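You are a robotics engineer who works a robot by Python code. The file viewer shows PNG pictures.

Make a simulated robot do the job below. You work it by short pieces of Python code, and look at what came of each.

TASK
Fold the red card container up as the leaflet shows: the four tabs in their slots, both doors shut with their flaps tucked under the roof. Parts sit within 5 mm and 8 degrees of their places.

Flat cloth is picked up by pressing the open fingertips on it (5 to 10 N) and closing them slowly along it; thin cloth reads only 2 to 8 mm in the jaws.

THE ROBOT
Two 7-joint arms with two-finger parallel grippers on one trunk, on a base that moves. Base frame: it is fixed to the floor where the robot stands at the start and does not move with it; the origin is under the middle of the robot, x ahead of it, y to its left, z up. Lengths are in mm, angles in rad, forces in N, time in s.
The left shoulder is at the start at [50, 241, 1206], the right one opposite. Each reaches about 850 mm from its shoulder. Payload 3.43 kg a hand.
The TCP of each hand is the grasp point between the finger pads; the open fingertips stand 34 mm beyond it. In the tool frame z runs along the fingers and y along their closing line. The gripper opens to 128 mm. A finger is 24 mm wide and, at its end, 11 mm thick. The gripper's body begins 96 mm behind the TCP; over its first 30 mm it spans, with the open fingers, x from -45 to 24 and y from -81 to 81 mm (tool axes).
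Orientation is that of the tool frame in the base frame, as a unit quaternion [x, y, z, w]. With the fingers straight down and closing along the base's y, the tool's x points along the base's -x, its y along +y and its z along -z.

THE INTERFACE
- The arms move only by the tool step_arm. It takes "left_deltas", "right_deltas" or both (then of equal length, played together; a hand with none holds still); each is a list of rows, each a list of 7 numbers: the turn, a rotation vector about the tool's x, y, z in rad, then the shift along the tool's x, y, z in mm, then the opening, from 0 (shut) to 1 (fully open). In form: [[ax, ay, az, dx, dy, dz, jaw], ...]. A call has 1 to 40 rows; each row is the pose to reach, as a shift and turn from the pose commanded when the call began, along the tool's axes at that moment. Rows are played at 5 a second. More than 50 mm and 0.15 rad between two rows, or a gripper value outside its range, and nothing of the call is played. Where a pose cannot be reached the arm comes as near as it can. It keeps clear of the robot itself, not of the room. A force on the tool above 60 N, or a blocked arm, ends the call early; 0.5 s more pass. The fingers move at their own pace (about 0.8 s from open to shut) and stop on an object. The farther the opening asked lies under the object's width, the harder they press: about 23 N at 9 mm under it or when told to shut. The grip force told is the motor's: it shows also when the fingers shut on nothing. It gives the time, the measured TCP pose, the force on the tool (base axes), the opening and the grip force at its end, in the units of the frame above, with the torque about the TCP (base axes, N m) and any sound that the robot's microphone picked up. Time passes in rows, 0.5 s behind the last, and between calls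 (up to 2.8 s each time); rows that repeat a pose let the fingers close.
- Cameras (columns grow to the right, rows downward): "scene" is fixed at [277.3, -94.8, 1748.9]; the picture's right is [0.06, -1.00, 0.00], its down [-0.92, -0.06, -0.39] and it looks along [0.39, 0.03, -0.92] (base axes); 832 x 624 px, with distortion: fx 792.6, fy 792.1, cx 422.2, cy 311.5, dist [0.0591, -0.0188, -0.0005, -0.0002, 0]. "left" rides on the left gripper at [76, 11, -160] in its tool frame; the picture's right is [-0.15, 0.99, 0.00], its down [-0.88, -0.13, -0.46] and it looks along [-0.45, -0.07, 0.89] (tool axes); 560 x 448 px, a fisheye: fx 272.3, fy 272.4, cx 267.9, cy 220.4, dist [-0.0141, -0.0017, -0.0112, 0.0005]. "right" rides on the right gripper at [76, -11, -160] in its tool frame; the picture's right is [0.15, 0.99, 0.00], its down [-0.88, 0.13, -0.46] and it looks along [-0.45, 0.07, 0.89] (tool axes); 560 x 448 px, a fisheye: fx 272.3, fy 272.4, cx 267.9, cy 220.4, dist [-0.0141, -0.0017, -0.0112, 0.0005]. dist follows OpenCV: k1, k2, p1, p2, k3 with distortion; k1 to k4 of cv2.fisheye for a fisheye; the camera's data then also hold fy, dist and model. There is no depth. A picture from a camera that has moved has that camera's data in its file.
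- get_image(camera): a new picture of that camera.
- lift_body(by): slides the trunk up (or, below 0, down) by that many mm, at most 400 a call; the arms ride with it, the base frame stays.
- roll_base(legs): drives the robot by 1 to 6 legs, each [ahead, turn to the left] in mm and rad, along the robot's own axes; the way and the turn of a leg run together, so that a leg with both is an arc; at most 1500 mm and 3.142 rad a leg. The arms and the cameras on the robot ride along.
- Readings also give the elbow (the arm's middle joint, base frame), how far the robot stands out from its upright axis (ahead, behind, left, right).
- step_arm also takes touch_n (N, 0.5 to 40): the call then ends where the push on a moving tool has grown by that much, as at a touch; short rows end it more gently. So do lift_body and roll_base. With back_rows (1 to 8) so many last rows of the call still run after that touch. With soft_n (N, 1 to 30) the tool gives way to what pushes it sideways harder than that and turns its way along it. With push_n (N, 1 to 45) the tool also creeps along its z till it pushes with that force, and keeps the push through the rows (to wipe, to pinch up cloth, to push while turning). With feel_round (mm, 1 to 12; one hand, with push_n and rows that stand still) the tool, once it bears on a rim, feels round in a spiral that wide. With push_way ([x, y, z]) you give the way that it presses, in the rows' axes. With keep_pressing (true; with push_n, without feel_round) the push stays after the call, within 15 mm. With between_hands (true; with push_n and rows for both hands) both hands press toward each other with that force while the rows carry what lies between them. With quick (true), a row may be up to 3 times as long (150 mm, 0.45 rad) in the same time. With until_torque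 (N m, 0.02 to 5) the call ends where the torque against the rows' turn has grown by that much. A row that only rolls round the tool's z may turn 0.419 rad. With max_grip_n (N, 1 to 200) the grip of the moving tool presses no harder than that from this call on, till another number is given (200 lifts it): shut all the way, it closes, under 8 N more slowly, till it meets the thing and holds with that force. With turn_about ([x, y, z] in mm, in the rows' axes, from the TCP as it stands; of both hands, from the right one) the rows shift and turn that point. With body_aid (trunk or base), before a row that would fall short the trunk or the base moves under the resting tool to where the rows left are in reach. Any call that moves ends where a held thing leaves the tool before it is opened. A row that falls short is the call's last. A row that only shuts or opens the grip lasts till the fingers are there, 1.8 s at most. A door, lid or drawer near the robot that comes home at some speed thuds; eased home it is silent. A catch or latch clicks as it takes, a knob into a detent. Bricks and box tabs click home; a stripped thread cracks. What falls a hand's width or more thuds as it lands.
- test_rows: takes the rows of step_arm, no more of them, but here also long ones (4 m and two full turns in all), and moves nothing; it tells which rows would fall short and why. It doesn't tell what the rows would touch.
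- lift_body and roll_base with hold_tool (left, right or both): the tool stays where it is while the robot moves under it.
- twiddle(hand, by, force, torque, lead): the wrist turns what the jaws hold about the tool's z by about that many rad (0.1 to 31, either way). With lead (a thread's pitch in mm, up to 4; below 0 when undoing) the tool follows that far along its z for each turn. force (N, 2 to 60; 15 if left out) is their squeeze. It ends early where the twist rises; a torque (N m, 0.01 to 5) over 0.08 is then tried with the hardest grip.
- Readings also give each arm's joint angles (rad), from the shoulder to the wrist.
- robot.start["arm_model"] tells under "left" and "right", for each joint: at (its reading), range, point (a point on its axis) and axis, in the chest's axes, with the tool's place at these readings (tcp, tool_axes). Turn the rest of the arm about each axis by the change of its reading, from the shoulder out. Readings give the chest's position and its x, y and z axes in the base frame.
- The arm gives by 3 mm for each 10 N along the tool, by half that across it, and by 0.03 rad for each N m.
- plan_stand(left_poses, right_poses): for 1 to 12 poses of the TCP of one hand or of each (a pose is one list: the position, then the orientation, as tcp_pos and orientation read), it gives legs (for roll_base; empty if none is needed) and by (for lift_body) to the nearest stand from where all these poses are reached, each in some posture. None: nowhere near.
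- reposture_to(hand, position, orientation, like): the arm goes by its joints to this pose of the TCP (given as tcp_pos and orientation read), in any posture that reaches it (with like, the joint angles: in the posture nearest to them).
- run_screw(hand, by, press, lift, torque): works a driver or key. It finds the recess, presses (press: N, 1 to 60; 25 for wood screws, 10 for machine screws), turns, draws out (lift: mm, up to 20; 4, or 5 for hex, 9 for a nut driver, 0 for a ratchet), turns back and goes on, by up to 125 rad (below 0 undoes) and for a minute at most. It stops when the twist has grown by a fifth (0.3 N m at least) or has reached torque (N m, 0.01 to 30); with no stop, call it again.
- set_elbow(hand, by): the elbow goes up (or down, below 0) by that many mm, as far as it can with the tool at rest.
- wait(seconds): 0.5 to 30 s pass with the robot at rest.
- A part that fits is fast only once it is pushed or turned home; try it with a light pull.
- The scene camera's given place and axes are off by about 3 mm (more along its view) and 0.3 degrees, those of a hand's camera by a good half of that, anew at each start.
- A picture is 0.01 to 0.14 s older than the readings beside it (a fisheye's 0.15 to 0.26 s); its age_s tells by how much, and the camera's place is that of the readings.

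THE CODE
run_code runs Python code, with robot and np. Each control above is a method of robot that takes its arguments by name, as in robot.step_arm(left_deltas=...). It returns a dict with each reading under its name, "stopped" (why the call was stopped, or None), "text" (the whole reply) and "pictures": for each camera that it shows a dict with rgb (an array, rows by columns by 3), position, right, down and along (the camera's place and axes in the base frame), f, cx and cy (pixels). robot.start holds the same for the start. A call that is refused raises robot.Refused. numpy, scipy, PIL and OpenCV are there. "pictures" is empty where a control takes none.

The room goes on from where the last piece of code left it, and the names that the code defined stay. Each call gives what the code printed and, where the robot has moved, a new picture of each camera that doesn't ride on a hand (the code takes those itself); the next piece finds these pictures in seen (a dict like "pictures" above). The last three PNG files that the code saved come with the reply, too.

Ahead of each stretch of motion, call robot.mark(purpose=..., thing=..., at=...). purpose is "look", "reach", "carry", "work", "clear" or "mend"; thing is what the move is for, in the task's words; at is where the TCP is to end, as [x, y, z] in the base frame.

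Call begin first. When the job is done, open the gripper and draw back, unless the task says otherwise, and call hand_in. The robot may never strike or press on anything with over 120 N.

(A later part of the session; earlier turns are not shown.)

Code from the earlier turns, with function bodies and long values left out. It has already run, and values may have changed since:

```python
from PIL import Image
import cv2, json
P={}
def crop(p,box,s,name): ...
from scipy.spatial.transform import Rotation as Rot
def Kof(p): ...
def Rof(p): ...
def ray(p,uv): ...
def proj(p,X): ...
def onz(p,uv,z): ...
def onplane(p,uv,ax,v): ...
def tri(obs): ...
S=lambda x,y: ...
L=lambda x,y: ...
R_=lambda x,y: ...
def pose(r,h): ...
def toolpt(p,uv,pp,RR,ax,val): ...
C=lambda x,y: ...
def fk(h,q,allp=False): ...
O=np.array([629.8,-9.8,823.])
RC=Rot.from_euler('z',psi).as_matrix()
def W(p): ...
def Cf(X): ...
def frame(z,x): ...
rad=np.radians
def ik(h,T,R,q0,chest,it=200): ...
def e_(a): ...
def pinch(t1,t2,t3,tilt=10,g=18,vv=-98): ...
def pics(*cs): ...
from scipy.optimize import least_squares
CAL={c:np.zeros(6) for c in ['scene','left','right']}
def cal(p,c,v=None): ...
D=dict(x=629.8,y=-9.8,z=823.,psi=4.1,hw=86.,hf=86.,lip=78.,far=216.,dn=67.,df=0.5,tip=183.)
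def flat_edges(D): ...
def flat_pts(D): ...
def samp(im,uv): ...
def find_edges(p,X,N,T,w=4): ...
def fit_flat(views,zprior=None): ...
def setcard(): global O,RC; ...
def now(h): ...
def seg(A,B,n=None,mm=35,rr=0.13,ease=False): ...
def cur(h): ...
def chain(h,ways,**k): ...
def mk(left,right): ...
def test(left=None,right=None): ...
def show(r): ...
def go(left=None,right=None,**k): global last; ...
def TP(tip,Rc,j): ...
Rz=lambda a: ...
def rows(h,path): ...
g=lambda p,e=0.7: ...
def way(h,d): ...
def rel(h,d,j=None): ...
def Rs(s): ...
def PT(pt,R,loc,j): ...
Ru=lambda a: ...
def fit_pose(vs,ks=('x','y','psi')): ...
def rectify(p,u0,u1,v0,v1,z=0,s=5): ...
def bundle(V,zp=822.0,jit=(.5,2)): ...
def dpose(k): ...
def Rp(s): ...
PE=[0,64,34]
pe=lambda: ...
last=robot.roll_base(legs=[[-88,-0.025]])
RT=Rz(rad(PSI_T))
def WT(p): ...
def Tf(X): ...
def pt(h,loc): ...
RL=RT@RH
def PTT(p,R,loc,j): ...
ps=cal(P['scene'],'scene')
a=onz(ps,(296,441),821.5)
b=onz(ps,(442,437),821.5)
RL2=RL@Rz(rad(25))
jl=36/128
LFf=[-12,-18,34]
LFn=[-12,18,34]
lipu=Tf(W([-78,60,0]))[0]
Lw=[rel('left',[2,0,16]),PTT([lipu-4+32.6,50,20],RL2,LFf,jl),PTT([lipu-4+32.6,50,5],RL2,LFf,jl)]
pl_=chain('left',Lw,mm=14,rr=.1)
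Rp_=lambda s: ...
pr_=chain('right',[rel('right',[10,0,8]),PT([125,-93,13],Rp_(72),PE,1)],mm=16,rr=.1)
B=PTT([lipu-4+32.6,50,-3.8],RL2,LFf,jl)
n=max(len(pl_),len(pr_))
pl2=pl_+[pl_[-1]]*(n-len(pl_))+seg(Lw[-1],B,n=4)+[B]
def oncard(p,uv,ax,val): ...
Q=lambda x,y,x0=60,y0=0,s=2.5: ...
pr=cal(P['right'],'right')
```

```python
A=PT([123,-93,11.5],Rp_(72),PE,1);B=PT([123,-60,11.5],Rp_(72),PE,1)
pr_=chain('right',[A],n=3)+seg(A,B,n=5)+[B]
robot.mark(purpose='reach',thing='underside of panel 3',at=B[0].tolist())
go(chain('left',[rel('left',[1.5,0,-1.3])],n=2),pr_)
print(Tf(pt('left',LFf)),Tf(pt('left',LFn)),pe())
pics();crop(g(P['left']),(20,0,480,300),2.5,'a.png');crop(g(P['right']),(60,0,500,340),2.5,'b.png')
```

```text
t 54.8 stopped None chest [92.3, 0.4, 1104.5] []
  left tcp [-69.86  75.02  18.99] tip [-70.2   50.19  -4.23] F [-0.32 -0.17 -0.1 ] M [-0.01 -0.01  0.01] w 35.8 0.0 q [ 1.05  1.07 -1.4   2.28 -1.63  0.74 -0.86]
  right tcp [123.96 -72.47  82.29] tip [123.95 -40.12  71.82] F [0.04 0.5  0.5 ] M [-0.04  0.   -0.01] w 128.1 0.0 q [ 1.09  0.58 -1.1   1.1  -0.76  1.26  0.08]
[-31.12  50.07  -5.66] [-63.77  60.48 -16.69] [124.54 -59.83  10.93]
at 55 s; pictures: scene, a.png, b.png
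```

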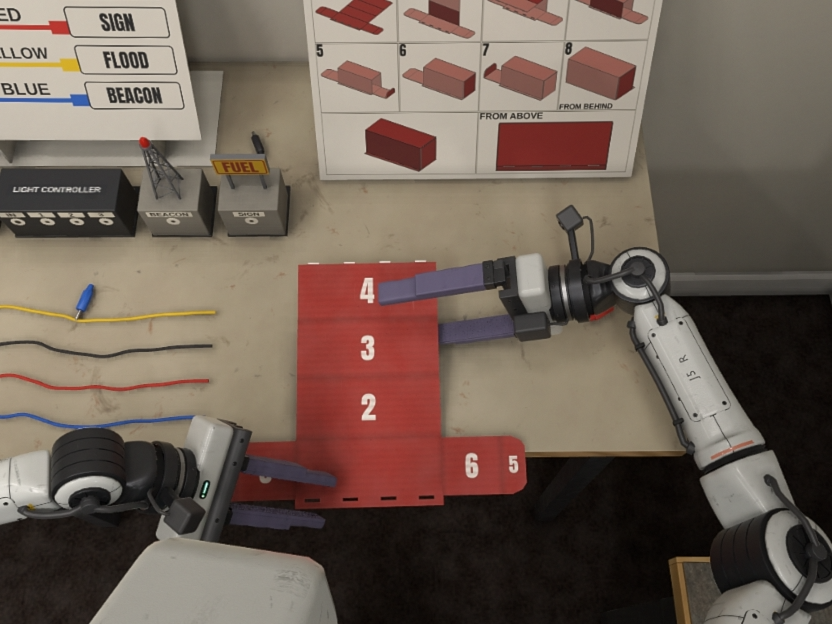

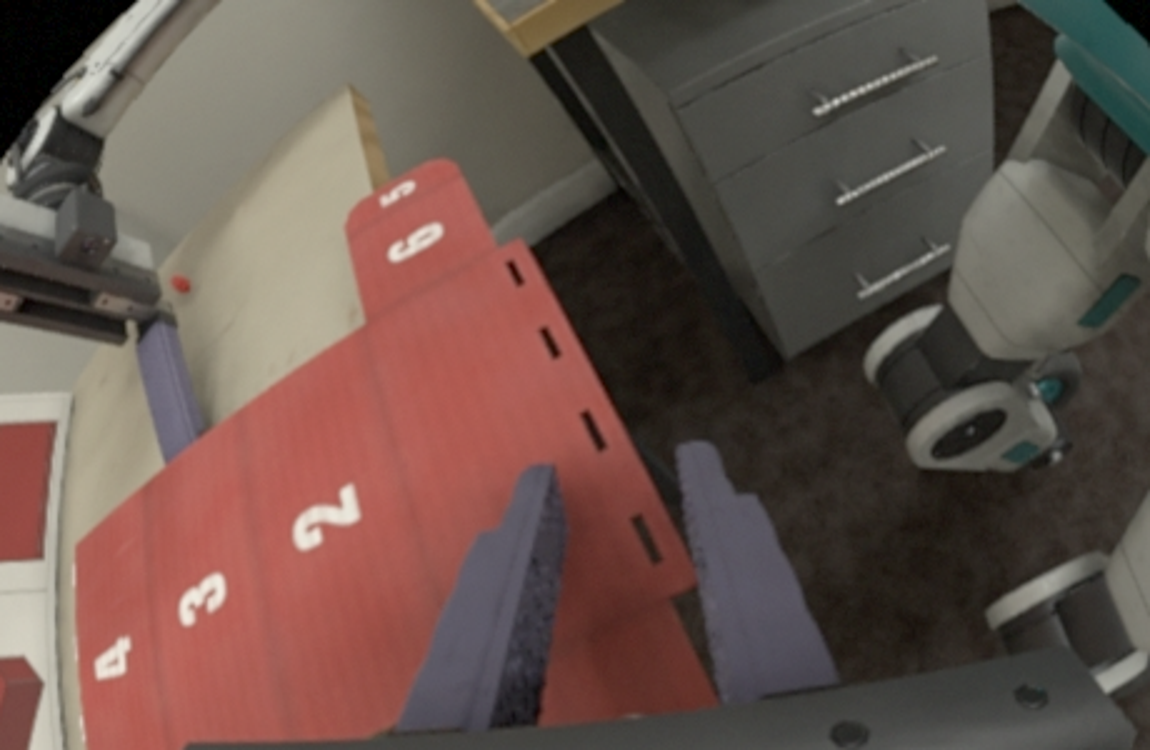

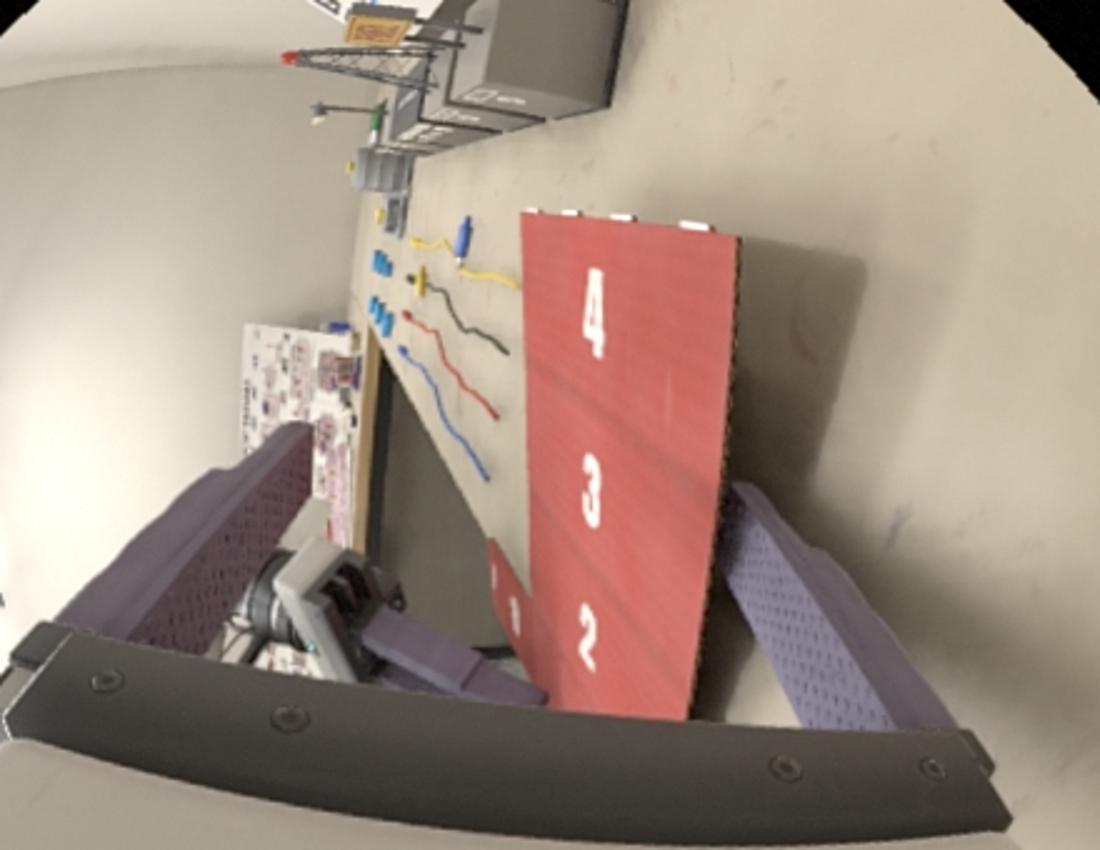

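```python
RLn=now('left')[1];ds=np.linspace(0,54,10)
pl_=[PTT([-62,58,-13.5],RLn,LFn,jl)]+[PTT([-60+d,58,-(60-d)*20/(130+d)-3.0],RLn,LFn,jl) for d in ds];pl_.append(pl_[-1])
pr_=[rel('right',[0,0,1])]+[rel('right',[d*0.93,0,1]) for d in ds]
r=robot.test_rows(**mk(pl_,pr_));print(r['text'])
if 'every row' in r['text']:
    robot.mark(purpose='work',thing='push the red card container back onto the table',at=pl_[-1][0].tolist())
    go(pl_,pr_)
    print(Tf(pt('left',LFf)),Tf(pt('left',LFn)),pe())
    pics();crop(g(P['left']),(20,0,480,300),2.5,'a.png');crop(g(P['right']),(60,0,500,340),2.5,'b.png')
```

```text
every row is in reach
t 57.5 stopped None chest [92.3, 0.4, 1104.5] []
  left tcp [-10.82  71.78  31.89] tip [-11.2   46.95   8.66] F [-0.73  0.87  0.4 ] M [ 0.03 -0.02  0.02] w 35.8 0.0 q [ 1.1   0.99 -1.33  2.08 -1.46  0.82 -1.01]
  right tcp [174.15 -72.43  81.69] tip [174.14 -40.08  71.22] F [-0.02 -0.2   0.1 ] M [-0.01  0.    0.  ] w 128.1 0.1 q [ 1.2   0.37 -1.11  0.67 -0.77  1.42 -0.04]
[27.92 47.44  7.26] [-4.69 57.92 -3.81] [174.73 -59.79  10.33]
at 58 s; pictures: scene, a.png, b.png
```

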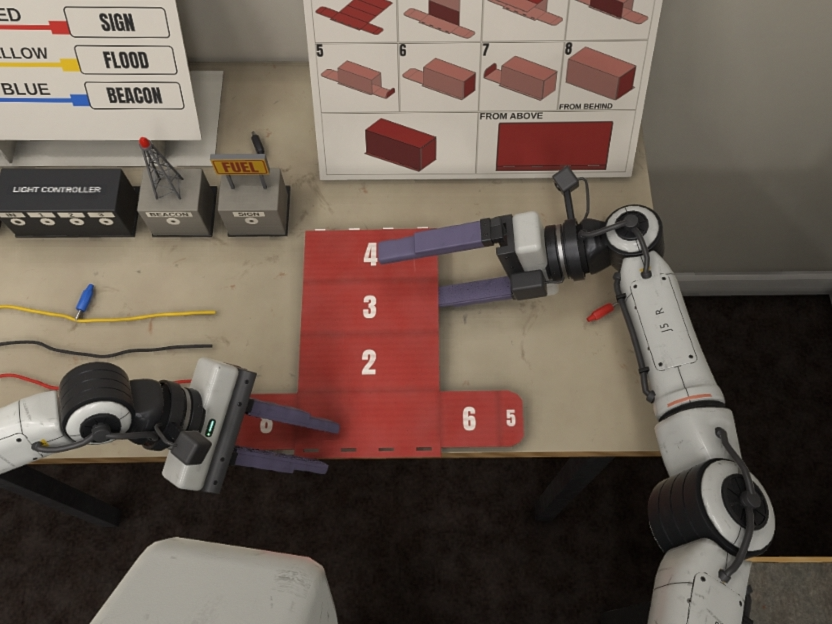

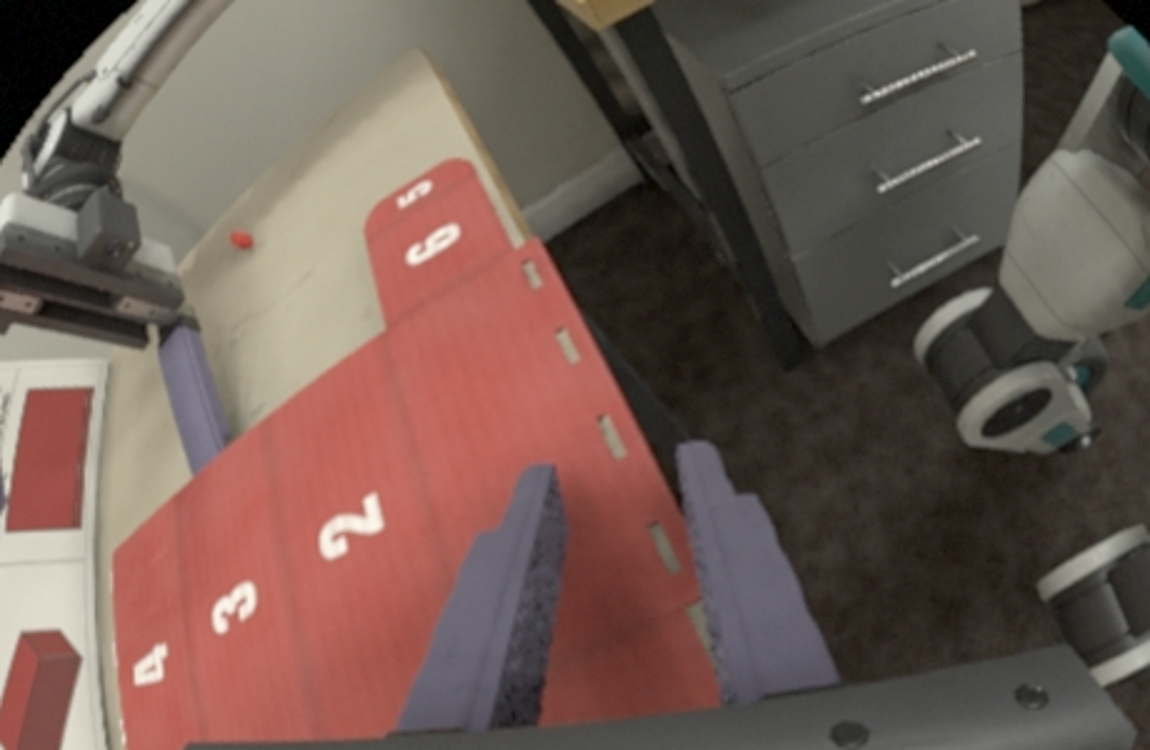

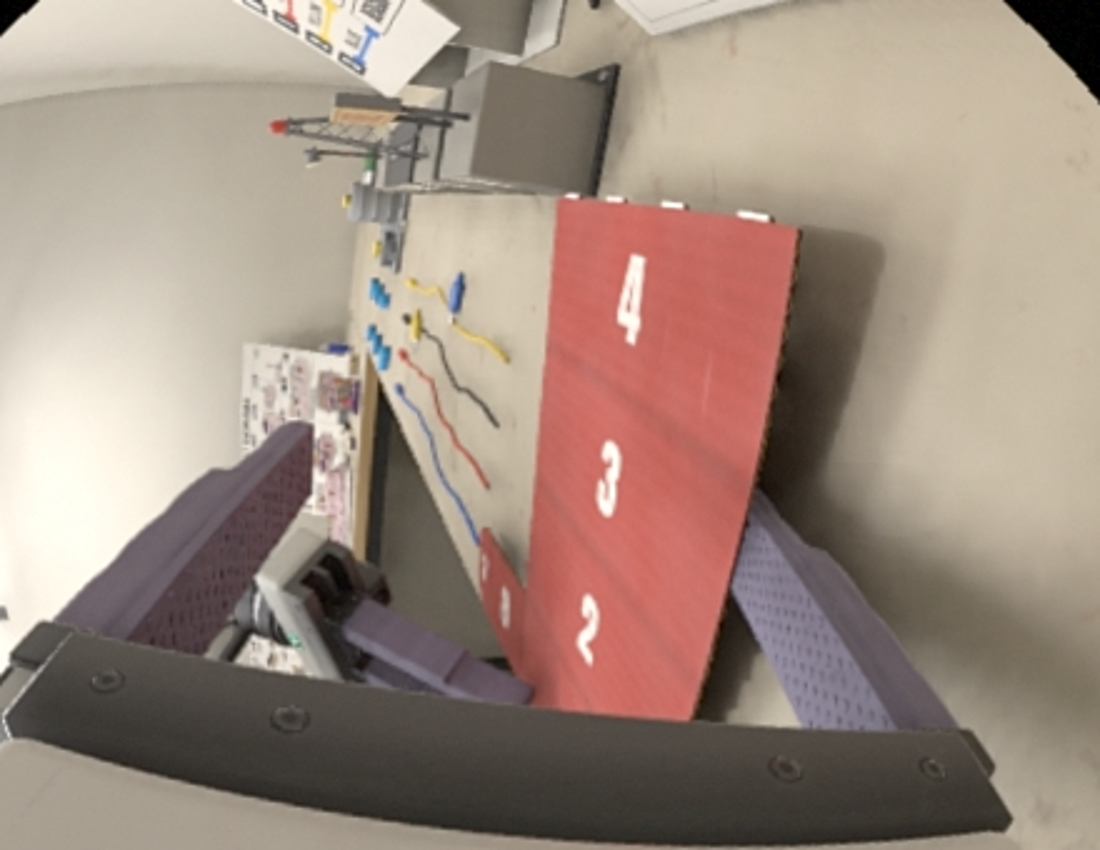

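```python
LC=[-12,0,34]
Lw=[rel('left',[-1,0,14]),PTT([34,55,14],RL,LC,0),PTT([34,55,2],RL,LC,0)]
pl_=chain('left',Lw[:1],n=2)+[(a,b,0) for a,b,c in seg(Lw[0],Lw[1],n=5)]+seg(Lw[1],Lw[2],n=4)
robot.mark(purpose='work',thing='hold down the floor of the red card container',at=Lw[-1][0].tolist())
go(left=pl_)
go(left=[cur('left')]*5,push_n=22,push_way=way('left',[0,0,-1]),keep_pressing=True)
pics();crop(g(P['left']),(20,0,480,300),2.5,'a.png');crop(g(P['right']),(60,0,500,340),2.5,'b.png')
```

```text
t 60.0 stopped None chest [92.5, 2.7, 1106.6] []
  left tcp [16.78 71.78 33.99] tip [16.66 46.85 10.86] F [ 0.97 -0.39  1.3 ] M [-0.06  0.02 -0.01] w 0.0 18.0 q [ 1.13  0.95 -1.34  1.98 -1.39  0.84 -0.65]
  right tcp [174.15 -72.43  81.59] tip [174.14 -40.08  71.12] F [ 1.17  0.8  -0.6 ] M [-0.01 -0.03  0.02] w 128.1 0.1 q [ 1.2   0.37 -1.11  0.67 -0.77  1.42 -0.04]
t 61.3 stopped None chest [91.7, -0.8, 1105.9] []
  left tcp [17.52 72.22 31.89] tip [17.81 46.79  9.32] F [-0.22  0.92 22.6 ] M [-0.36 -0.02 -0.03] w 0.0 17.9 q [ 1.11  0.96 -1.34  1.97 -1.38  0.81 -0.69]
  right tcp [173.55 -72.38  82.39] tip [173.6  -40.03  71.92] F [ 0.37 -0.33 -1.  ] M [-0.04 -0.04  0.03] w 128.1 0.0 q [ 1.2   0.36 -1.11  0.67 -0.77  1.42 -0.04]
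at 61 s; pictures: scene, a.png, b.png
```

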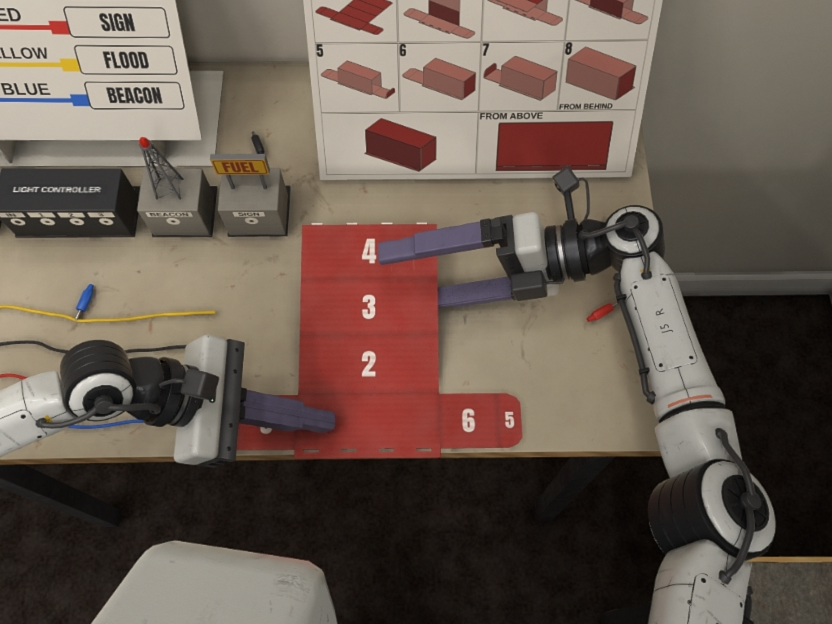

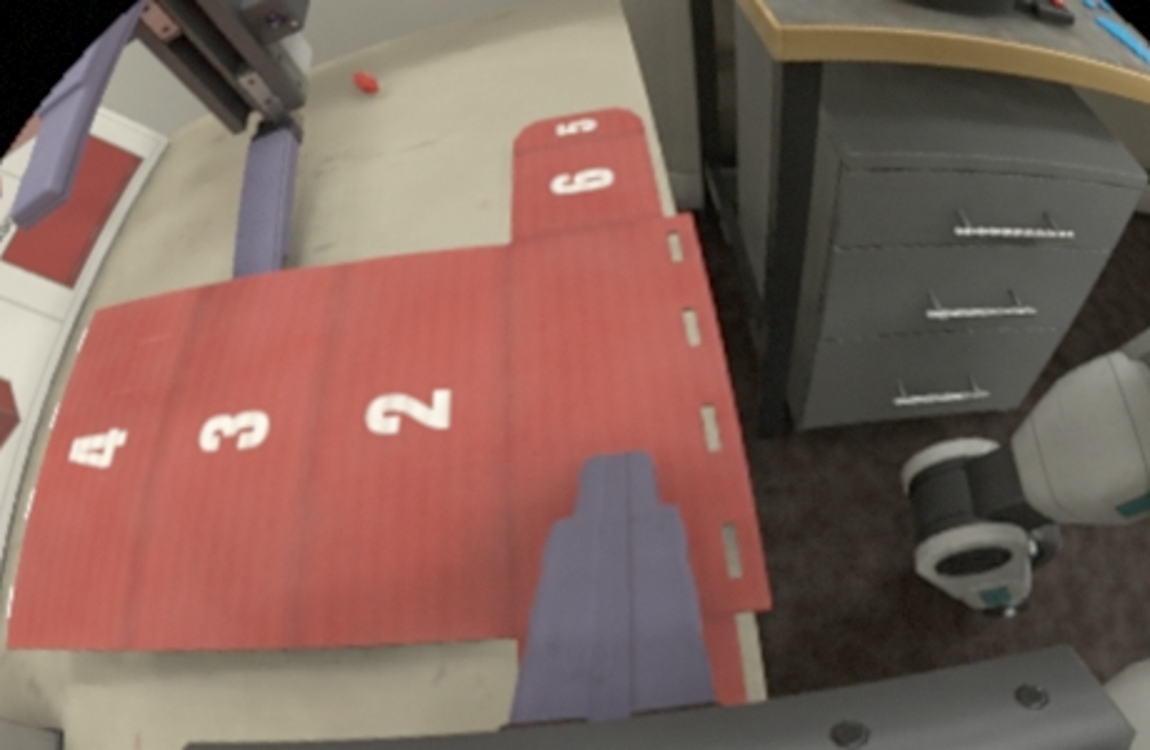

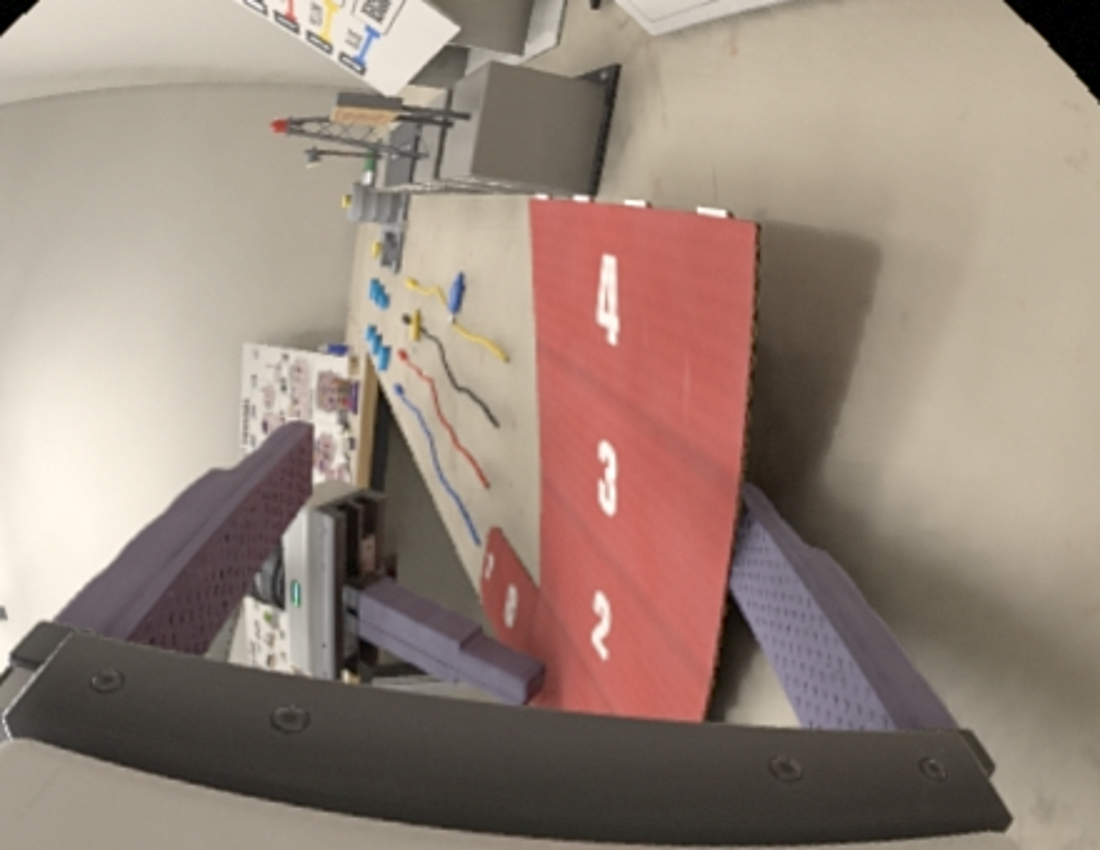

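```python
G=dict(hw=85.25,lip=79.1,L2=72.,L3=71.,L4=70.3,df=1.5,dn=68.3,LD=69.7,LF=27.6)
M=dict(x=563.,y=-10.,z=821.5,psi=4.5,rx=0.,ry=0.,t1=10.,t2=2.,t3=0.,dR=0.,fR=0.,dL=0.,fL=0.)
def polys(M):
    G_=dict(G);G_.update({k:v for k,v in M.items() if k in G});hw,lip,L2,L3,L4,df,dn,LD,LF_=[G_[k] for k in G]
    v=np.array([0,hw,0]);out={}
    h=[np.zeros(3)];a=0
    for L,t in((L2,'t1'),(L3,'t2'),(L4,'t3')): a+=M[t];h.append(h[-1]+L*e_(a))
    f=np.array([-lip,0,0]);out['floor']=[f+v*1.008,f-v*1.008,-v*1.008,v*1.008]
    for i,k in enumerate(('p2','p3','p4')): out[k]=[h[i]+v,h[i]-v,h[i+1]-v,h[i+1]+v]
    for s,k in((-1,'R'),(1,'L')):
        ee=lambda a:np.array([0,s*np.cos(rad(a)),np.sin(rad(a))]);U=lambda u:np.array([-u,0,0])
        b=s*v;c=b+LD*ee(M['d'+k]);e=ee(M['d'+k]+M['f'+k])
        out['d'+k]=[b+U(df),b+U(dn),c+U(dn),c+U(df)]
        out['f'+k]=[c+U(df),c+U(dn),c+U(dn)+e*(LF_-16),c+U(dn-5)+e*(LF_-5),c+U(dn-13)+e*LF_,c+U(df+13)+e*LF_,c+U(df+5)+e*(LF_-5),c+U(df)+e*(LF_-16)]
    R=Rot.from_euler('xyz',[M['rx'],M['ry'],M['psi']],degrees=True).as_matrix();o=np.array([M['x'],M['y'],M['z']])
    return {k:np.array(p)@R.T+o for k,p in out.items()}
EN={k:[max(1,int(np.linalg.norm(p[(i+1)%len(p)]-p[i])/5)) for i in range(len(p))] for k,p in polys(M).items()}
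def mpts(M,parts=None):
    X=[];N=[];T=[]
    for k,p in polys(M).items():
        if parts and k not in parts: continue
        c=p.mean(0)
        for i in range(len(p)):
            a,b=p[i],p[(i+1)%len(p)];t=(b-a)/np.linalg.norm(b-a);n=(a-c)-t*((a-c)@t);n/=np.linalg.norm(n);m=EN[k][i]
            X.append(a+np.outer((np.arange(m)+.5)/m,b-a));N+=[n]*m;T+=[t]*m
    return np.vstack(X),np.array(N),np.array(T)
def find_edges2(p,X,N,T,w=4):
    u=proj(p,X);t=proj(p,X+T)-u;t/=np.linalg.norm(t,axis=1)[:,None];n=np.c_[t[:,1],-t[:,0]]
    n*=np.sign(((proj(p,X+N)-u)*n).sum(1))[:,None]
    s=np.arange(-w,w+.01,.1);c=samp(p['rgb'],u[:,None]+s[None,:,None]*n[:,None]);out=[]
    for i in range(len(X)):
        a=c[i,:8].mean(0);b=c[i,-8:].mean(0)
        if a[0]>1.7*a[1] and a[0]>35 and b[0]<1.35*b[1] and b[2]<1.04*b[1] and b[1]>8:
            gg=c[i]@[.3,.59,.11]
            if abs(gg[:8].mean()-gg[-8:].mean())<25: gg=c[i]@[-1,1,0]
            gg=gg*np.sign(gg[-8:].mean()-gg[:8].mean());m=(gg[:8].mean()+gg[-8:].mean())/2;k=np.argmax(gg>m)
            if k>0: out.append((i,u[i]+(s[k-1]+.1*(m-gg[k-1])/(gg[k]-gg[k-1]))*n[i],n[i]))
    return (np.array([o[0] for o in out],int),np.array([o[1] for o in out]).reshape(-1,2),np.array([o[2] for o in out]).reshape(-1,2))
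def setM():
    global O,RC
    RC=Rz(rad(M['psi']));O=np.array([M['x'],M['y'],M['z']])
def fitM(ks,cams=('scene','left','right'),ws=(8,5,4),parts=None,clicks=()):
    v=np.r_[[M[k] for k in ks],np.zeros(6*len(cams))];v0=v.copy();nk=len(ks)
    cam=lambda v,j:cal(P[cams[j]],cams[j],CAL[cams[j]]+v[nk+6*j:][:6])
    md=lambda v:{**M,**dict(zip(ks,v))}
    for w in ws:
        XNT=mpts(md(v),parts);obs=[find_edges2(cam(v,j),*XNT,w) for j in range(len(cams))]
        def res(v):
            X=mpts(md(v),parts)[0];r=[(v[:nk]-v0[:nk])/30]
            for j,(ii,uv,n) in enumerate(obs):
                if len(ii): r.append(((proj(cam(v,j),X[ii])-uv)*n).sum(1)/0.8)
                r.append(v[nk+6*j:][:6]/(np.repeat([.4,2],3)*(0.05 if cams[j]=='scene' else 1)))
            if clicks:
                pp=polys(md(v))
                for c,k,i,uv in clicks: r.append((proj(cam(v,cams.index(c)),pp[k][i])[0]-uv)*2)
            return np.concatenate(r)
        s=least_squares(res,v,loss='soft_l1');v=s.x
    sd=np.sqrt(np.diag(np.linalg.pinv(s.jac.T@s.jac)))
    M.update(zip(ks,map(float,v)));setM()
    print({k:(round(M[k],1),round(float(e),1)) for k,e in zip(ks,sd)},[len(o[0]) for o in obs],'med',round(float(np.median(abs(s.fun))),2))
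def overlay(c,name,box=None,s=2.5,gam=.7,parts=None):
    p=cal(P[c],c);pp=polys(M)
    if box is None:
        u=proj(p,np.vstack(list(pp.values())));H,Wd=p['rgb'].shape[:2];box=(max(0,int(u[:,0].min()-25)),max(0,int(u[:,1].min()-25)),min(Wd,int(u[:,0].max()+25)),min(H,int(u[:,1].max()+25)));s=min(1200/(box[2]-box[0]),900/(box[3]-box[1]));print(name,box,round(s,3))
    im=cv2.resize(g(p,gam)[box[1]:box[3],box[0]:box[2]],None,fx=s,fy=s,interpolation=cv2.INTER_CUBIC)
    for u in proj(p,mpts(M,parts)[0]): cv2.circle(im,tuple(np.round((u-box[:2]+.5)*s).astype(int).tolist()),1,(0,255,0),-1)
    Image.fromarray(im).save(name)
fitM(['x','y','psi','t1','t2','t3']);show(last);print(pe())
overlay('left','a.png');overlay('right','b.png')
```

```text
{'x': (564.6, 0.1), 'y': (-8.4, 0.2), 'psi': (4.3, 0.0), 't1': (10.0, 0.3), 't2': (2.3, 0.6), 't3': (-0.1, 0.6)} [195, 182, 124] med 0.23
t 61.3 stopped None chest [91.7, -0.8, 1105.9] []
  left tcp [-38.52  70.74  31.9 ] tip [-37.91  45.31   9.34] F [-0.23  0.92 22.6 ] M [-0.36 -0.02 -0.03] w 0.0 17.9 q [ 1.11  0.96 -1.34  1.97 -1.38  0.81 -0.69]
  right tcp [119.33 -71.87  82.4 ] tip [118.96 -39.52  71.93] F [ 0.38 -0.33 -1.  ] M [-0.04 -0.04  0.03] w 128.1 0.0 q [ 1.2   0.36 -1.11  0.67 -0.77  1.42 -0.04]
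[119.88 -59.22  11.04]
a.png (0, 19, 352, 407) 2.32
b.png (227, 53, 397, 448) 2.278
at 61 s; pictures: a.png, b.png
```

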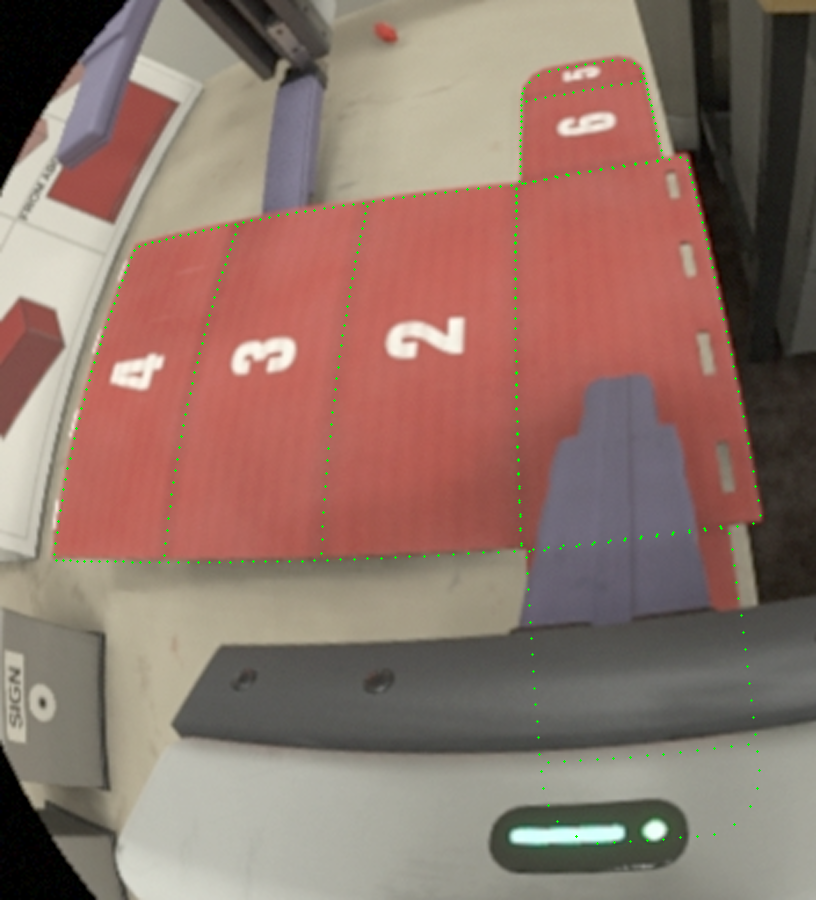

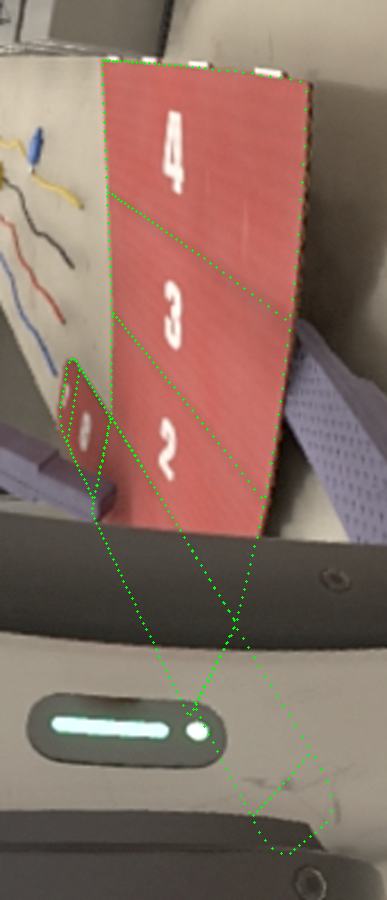

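```python
Rv=lambda a:Rot.from_rotvec(-RC[:,1]*rad(a)).as_matrix()   # u -> z
FC=[0,69.5,9];c0=Cf(pt('right',FC));print(c0)
b0=np.degrees(np.arctan2(c0[2],c0[0]));r0=np.hypot(c0[0],c0[2])
def sweep(b,phi,s,r=121,v=-83): return PT(r*e_(b)+[0,v,0],Rv(-phi)@Rp_(s),FC,1)
n=18;ts=np.arange(1,n+1)/n;ts=0.6*ts+0.4*(1-np.cos(np.pi*ts))/2
pr_=[sweep(b0+(95-b0)*t,85*t,72+8*t) for t in ts];pr_.append(pr_[-1])
HB=np.array([[x,y,z] for x in(-45,24) for y in(-81,81) for z in(-96,-130)]+[[x,y,z] for x in(74,104) for y in(-30,30) for z in(-155,-190)]+[[x,y,-236] for x in(-55,55) for y in(-55,55)],float)
def lowest(pa): return np.array([Cf(p+R@HB[np.argmin(HB@R[2])])[2] for p,R,j in pa])
print(lowest(pr_))
r=robot.test_rows(**mk(None,pr_));print(r['text'])
if 'every row' in r['text']:
    robot.mark(purpose='work',thing='fold up wall 2',at=pr_[-1][0].tolist())
    go(right=pr_);pics()
    M.update(t1=96,t2=6);fitM(['x','y','psi','t1','t2','t3'],ws=(14,8,5,4))
    overlay('left','a.png',(0,0,560,340),2);overlay('right','b.png',(0,0,560,340),2)
```

```text
[120.23 -84.7   13.51]
[39.91 45.45 51.52 57.94 64.52 71.04 77.25 82.94 80.89 74.5  67.58 60.37 53.09 45.99 39.26 33.08 27.57 22.81 22.81]
right hand would fall short: row 5, 6, 7, 8, 9, 10, 11, 12 (row 5: the arm is stretched; short by 4.0 mm and 0.035 rad; another posture of the arm reaches the last pose; with body_aid the robot looks for a place from which the rows are in reach)
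at 61 s; pictures: scene
```

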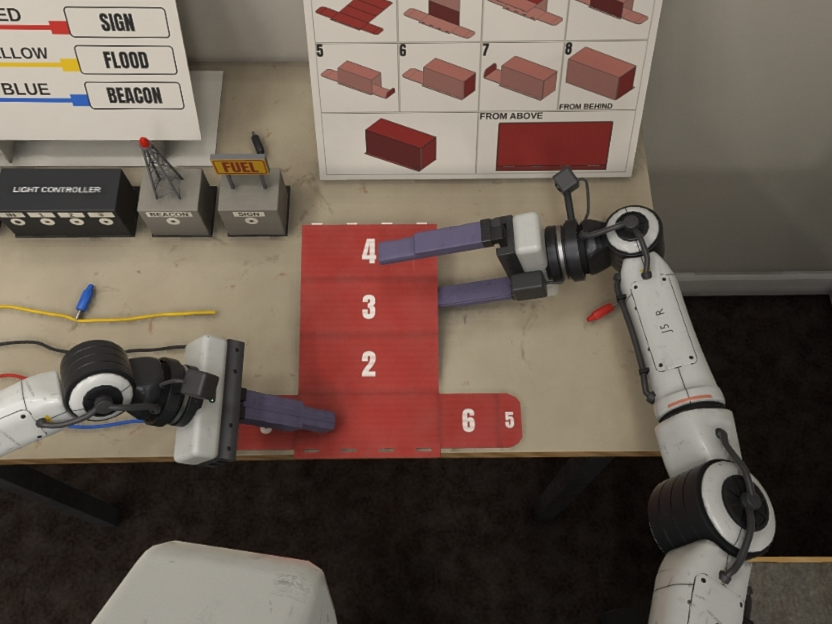

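```python
def sweep(b,phi,s,r=121,v=-83): return PT(r*e_(b)+[0,v,0],Rp_(s)@Rz(rad(phi)),FC,1)
pr_=[sweep(b0+(95-b0)*t,85*t**1.3,72+8*t) for t in ts];pr_.append(pr_[-1])
print(lowest(pr_))
print(np.array([np.hypot(*Cf(p+R@[0,-69,20])[[0,2]]) for p,R,j in pr_]))
r=robot.test_rows(**mk(None,pr_));print(r['text'])
if 'every row' in r['text']:
    robot.mark(purpose='work',thing='fold up wall 2',at=pr_[-1][0].tolist())
    go(right=pr_);pics()
    M.update(t1=96,t2=6);fitM(['x','y','psi','t1','t2','t3'],ws=(14,8,5,4))
    overlay('left','a.png',(0,0,560,340),2);overlay('right','b.png',(0,0,560,340),2)
```

```text
[ 40.78  47.15  54.09  61.43  68.98  76.51  83.79  90.57  96.65 101.9   96.1   89.09  81.75  74.41  67.4   60.95  55.25  50.38  50.38]
[192.47 200.62 209.82 219.56 229.25 238.22 245.82 251.4  254.45 254.64 251.86 246.23 238.13 228.11 216.83 205.02 193.34 182.41 182.41]
every row is in reach
t 65.9 stopped None chest [91.4, 1.4, 1105.4] []
  left tcp [-38.72  70.85  31.8 ] tip [-38.1   45.43   9.24] F [ 0.28 -0.22 21.5 ] M [-0.4   0.02 -0.03] w 0.0 18.0 q [ 1.11  0.96 -1.33  1.98 -1.39  0.81 -0.69]
  right tcp [ 58.8  -91.53 129.1 ] tip [ 58.63 -58.08 123.02] F [0.82 0.24 0.  ] M [ 0.    0.02 -0.01] w 128.0 0.0 q [ 1.19  0.69 -1.28  1.16 -0.45  1.22  1.48]
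{'x': (564.8, 0.2), 'y': (-8.3, 0.2), 'psi': (4.3, 0.1), 't1': (95.8, 0.2), 't2': (1.5, 0.4), 't3': (11.3, 0.4)} [192, 116, 221] med 0.5
at 66 s; pictures: scene, a.png, b.png
```

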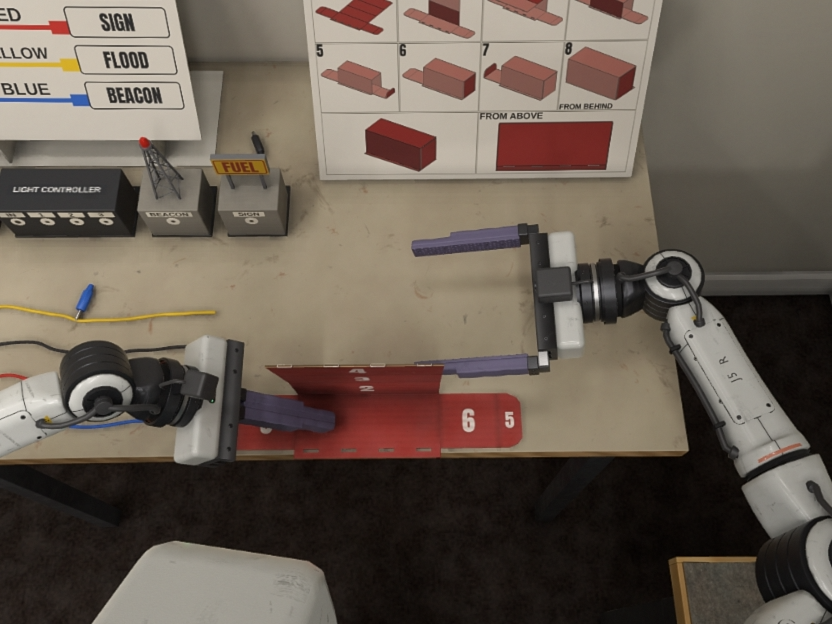

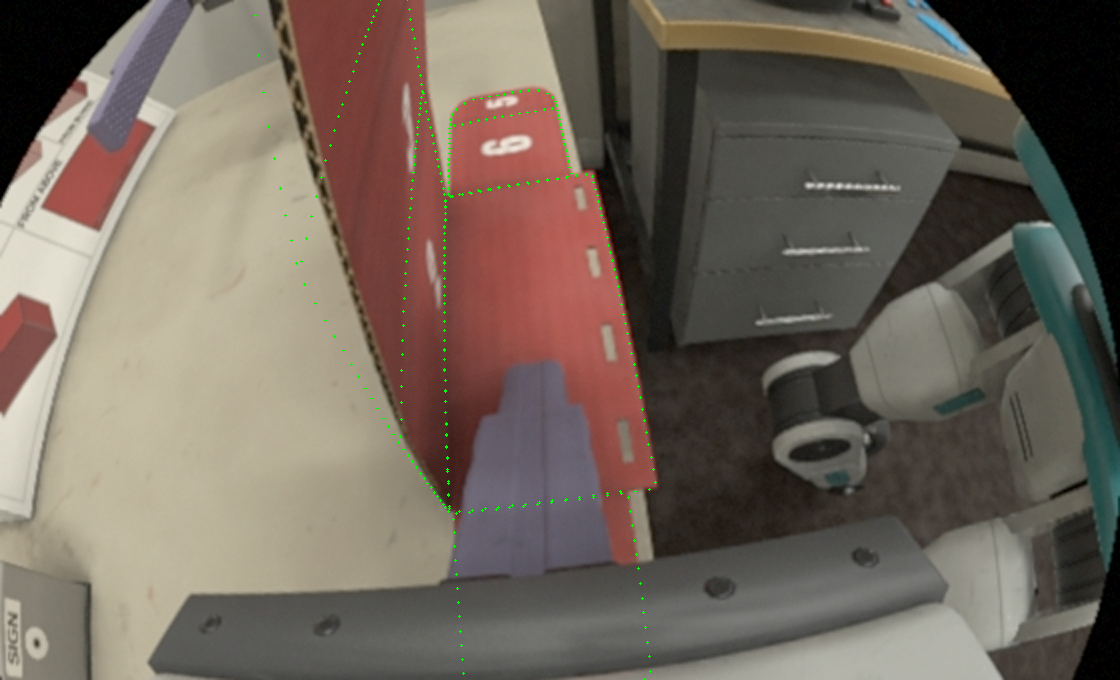

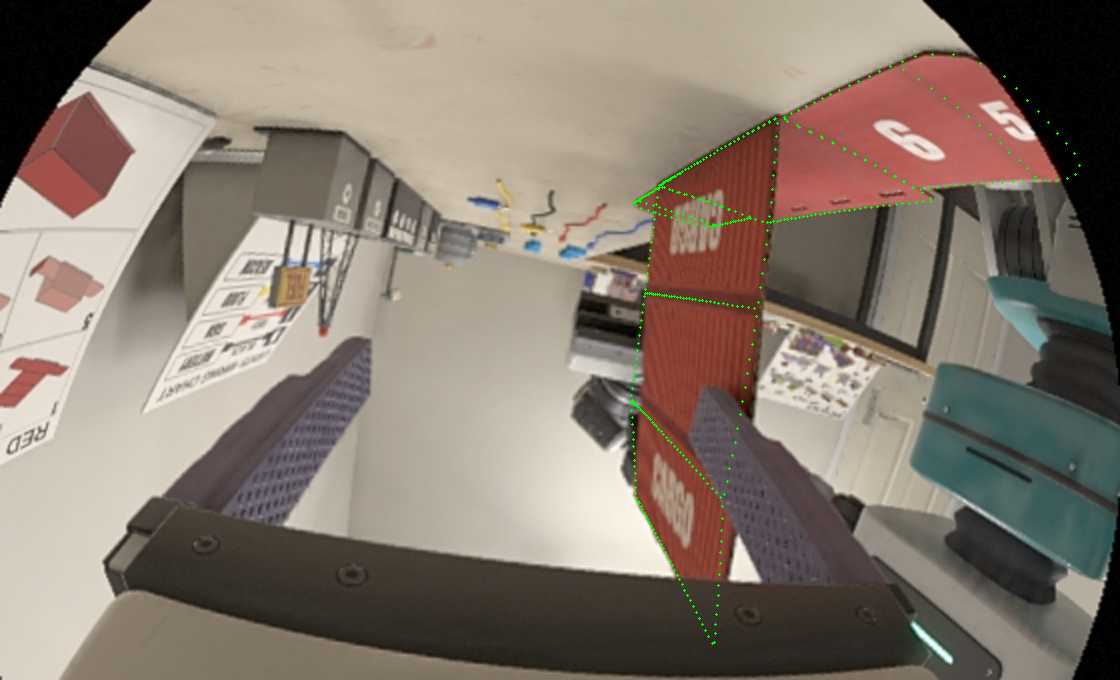

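```python
M.update(t1=95,t2=9,t3=0);fitM(['x','y','psi','t1','t2','t3'],ws=(6,5,4),clicks=[('scene','p4',2,(443,366.5)),('scene','p4',3,(266,366))])
overlay('left','a.png',(0,0,560,340),2);overlay('right','b.png',(0,0,560,340),2)
```

```text
{'x': (564.9, 0.2), 'y': (-8.5, 0.2), 'psi': (4.2, 0.1), 't1': (97.2, 0.2), 't2': (4.9, 0.4), 't3': (0.6, 0.5)} [186, 116, 221] med 0.38
at 66 s; pictures: a.png, b.png
```

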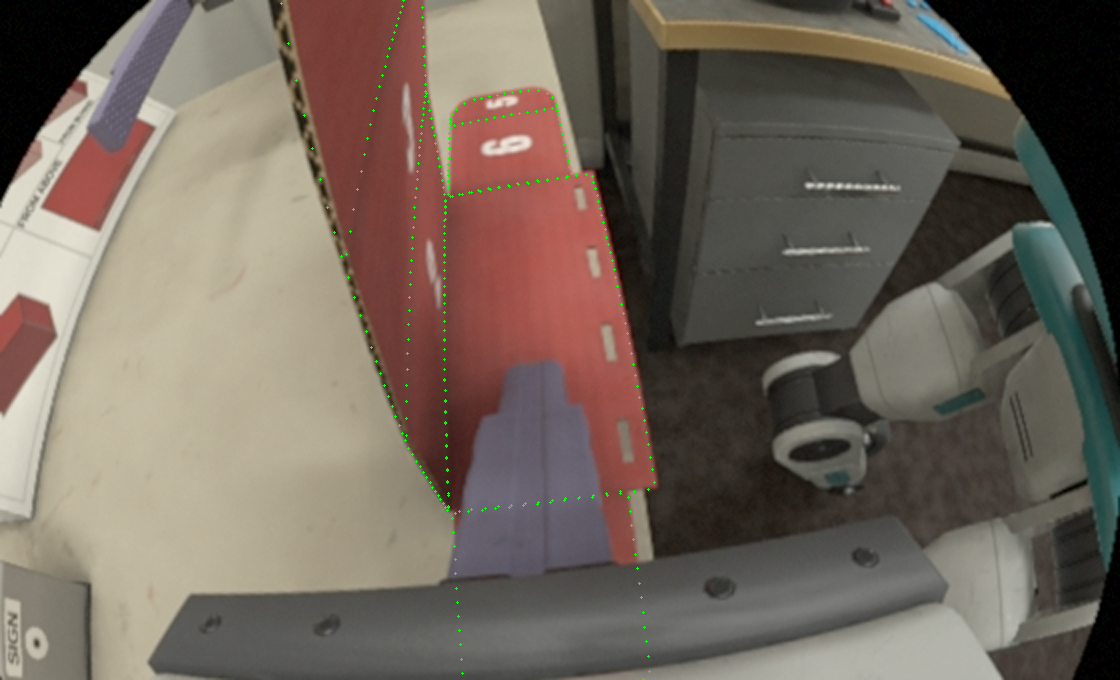

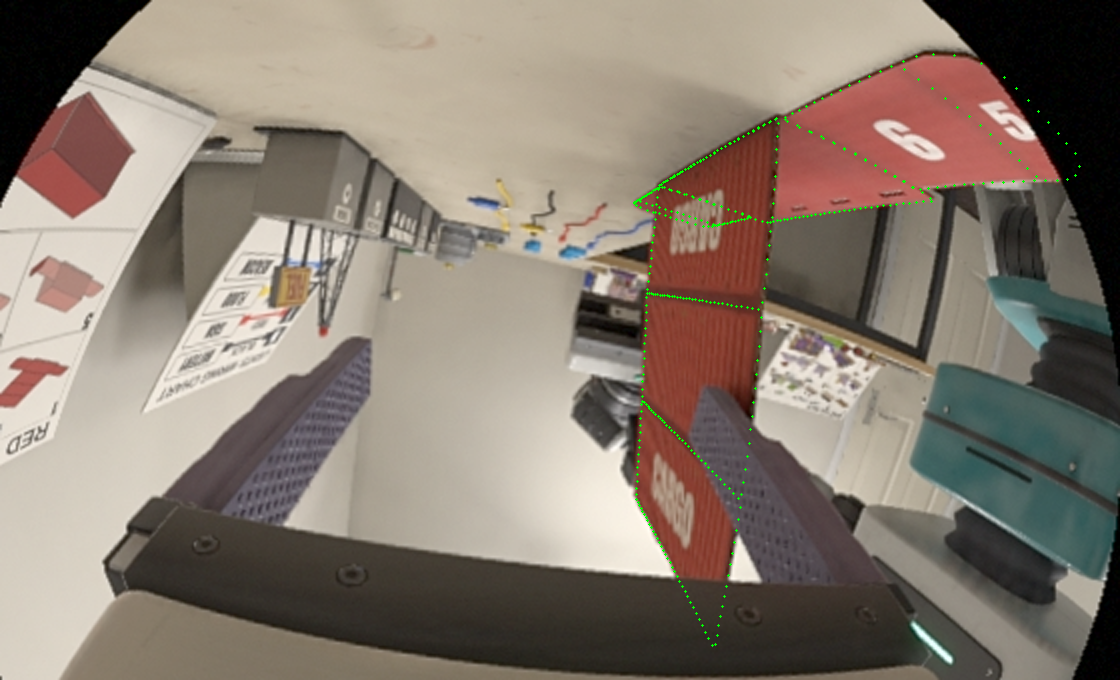

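```python
def Rpin(al,t=10): return RC@frame(np.array([0,np.cos(rad(t)),0])+e_(al)*np.sin(rad(t)),-e_(al))
def pin(t1,t2,t3,depth=30,gg=22,j=0,t=10):
    al=t1+t2+t3;q=G['L2']*e_(t1)+G['L3']*e_(t1+t2)+gg*e_(al)+[0,-85.25,0]
    return PT(q,Rpin(al,t),[0,0,34-depth],j)
A=rel('right',[0,-12,3],j=0.62);B=rel('right',[-2,-42,12],j=0.45);C_=pin(85,0,0,depth=-12,j=0.4)
pr_=chain('right',[A],n=3)+seg(A,B,n=2)+seg(B,C_,n=4)+[C_]
print(lowest(pr_))
r=robot.test_rows(**mk(None,pr_));print(r['text'])
if 'every row' in r['text']:
    robot.mark(purpose='reach',thing='side edge of panel 4',at=C_[0].tolist())
    go(right=pr_);pics()
    M.update(t1=85,t2=0,t3=0);fitM(['x','y','psi','t1'],ws=(14,8,5,4));fitM(['t1','t2','t3'],ws=(5,4))
    overlay('left','a.png',(0,0,560,340),2);overlay('right','b.png',(0,0,560,340),2)
```

```text
[53.46 54.46 55.46 59.96 64.46 54.4  45.03 31.42 18.9  18.9 ]
every row is in reach
t 68.2 stopped None chest [91.4, 1.4, 1105.5] []
  left tcp [-39.1   70.95  31.8 ] tip [-38.45  45.52   9.24] F [-0.09  0.21 22.7 ] M [-0.39  0.02 -0.02] w 0.0 18.1 q [ 1.11  0.96 -1.33  1.98 -1.39  0.81 -0.69]
  right tcp [  14.66 -130.31  155.1 ] tip [ 15.49 -96.84 161.01] F [-0.22  1.12 -0.3 ] M [-0.01 -0.01  0.03] w 51.8 0.1 q [ 0.97  0.83 -1.15  1.29 -0.14  1.27  1.45]
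{'x': (564.5, 0.2), 'y': (-7.1, 0.2), 'psi': (4.3, 0.1), 't1': (87.1, 0.2)} [133, 82, 53] med 0.59
{'t1': (84.7, 0.8), 't2': (-46.0, 2.1), 't3': (83.0, 3.3)} [134, 72, 68] med 0.39
at 68 s; pictures: scene, a.png, b.png
```

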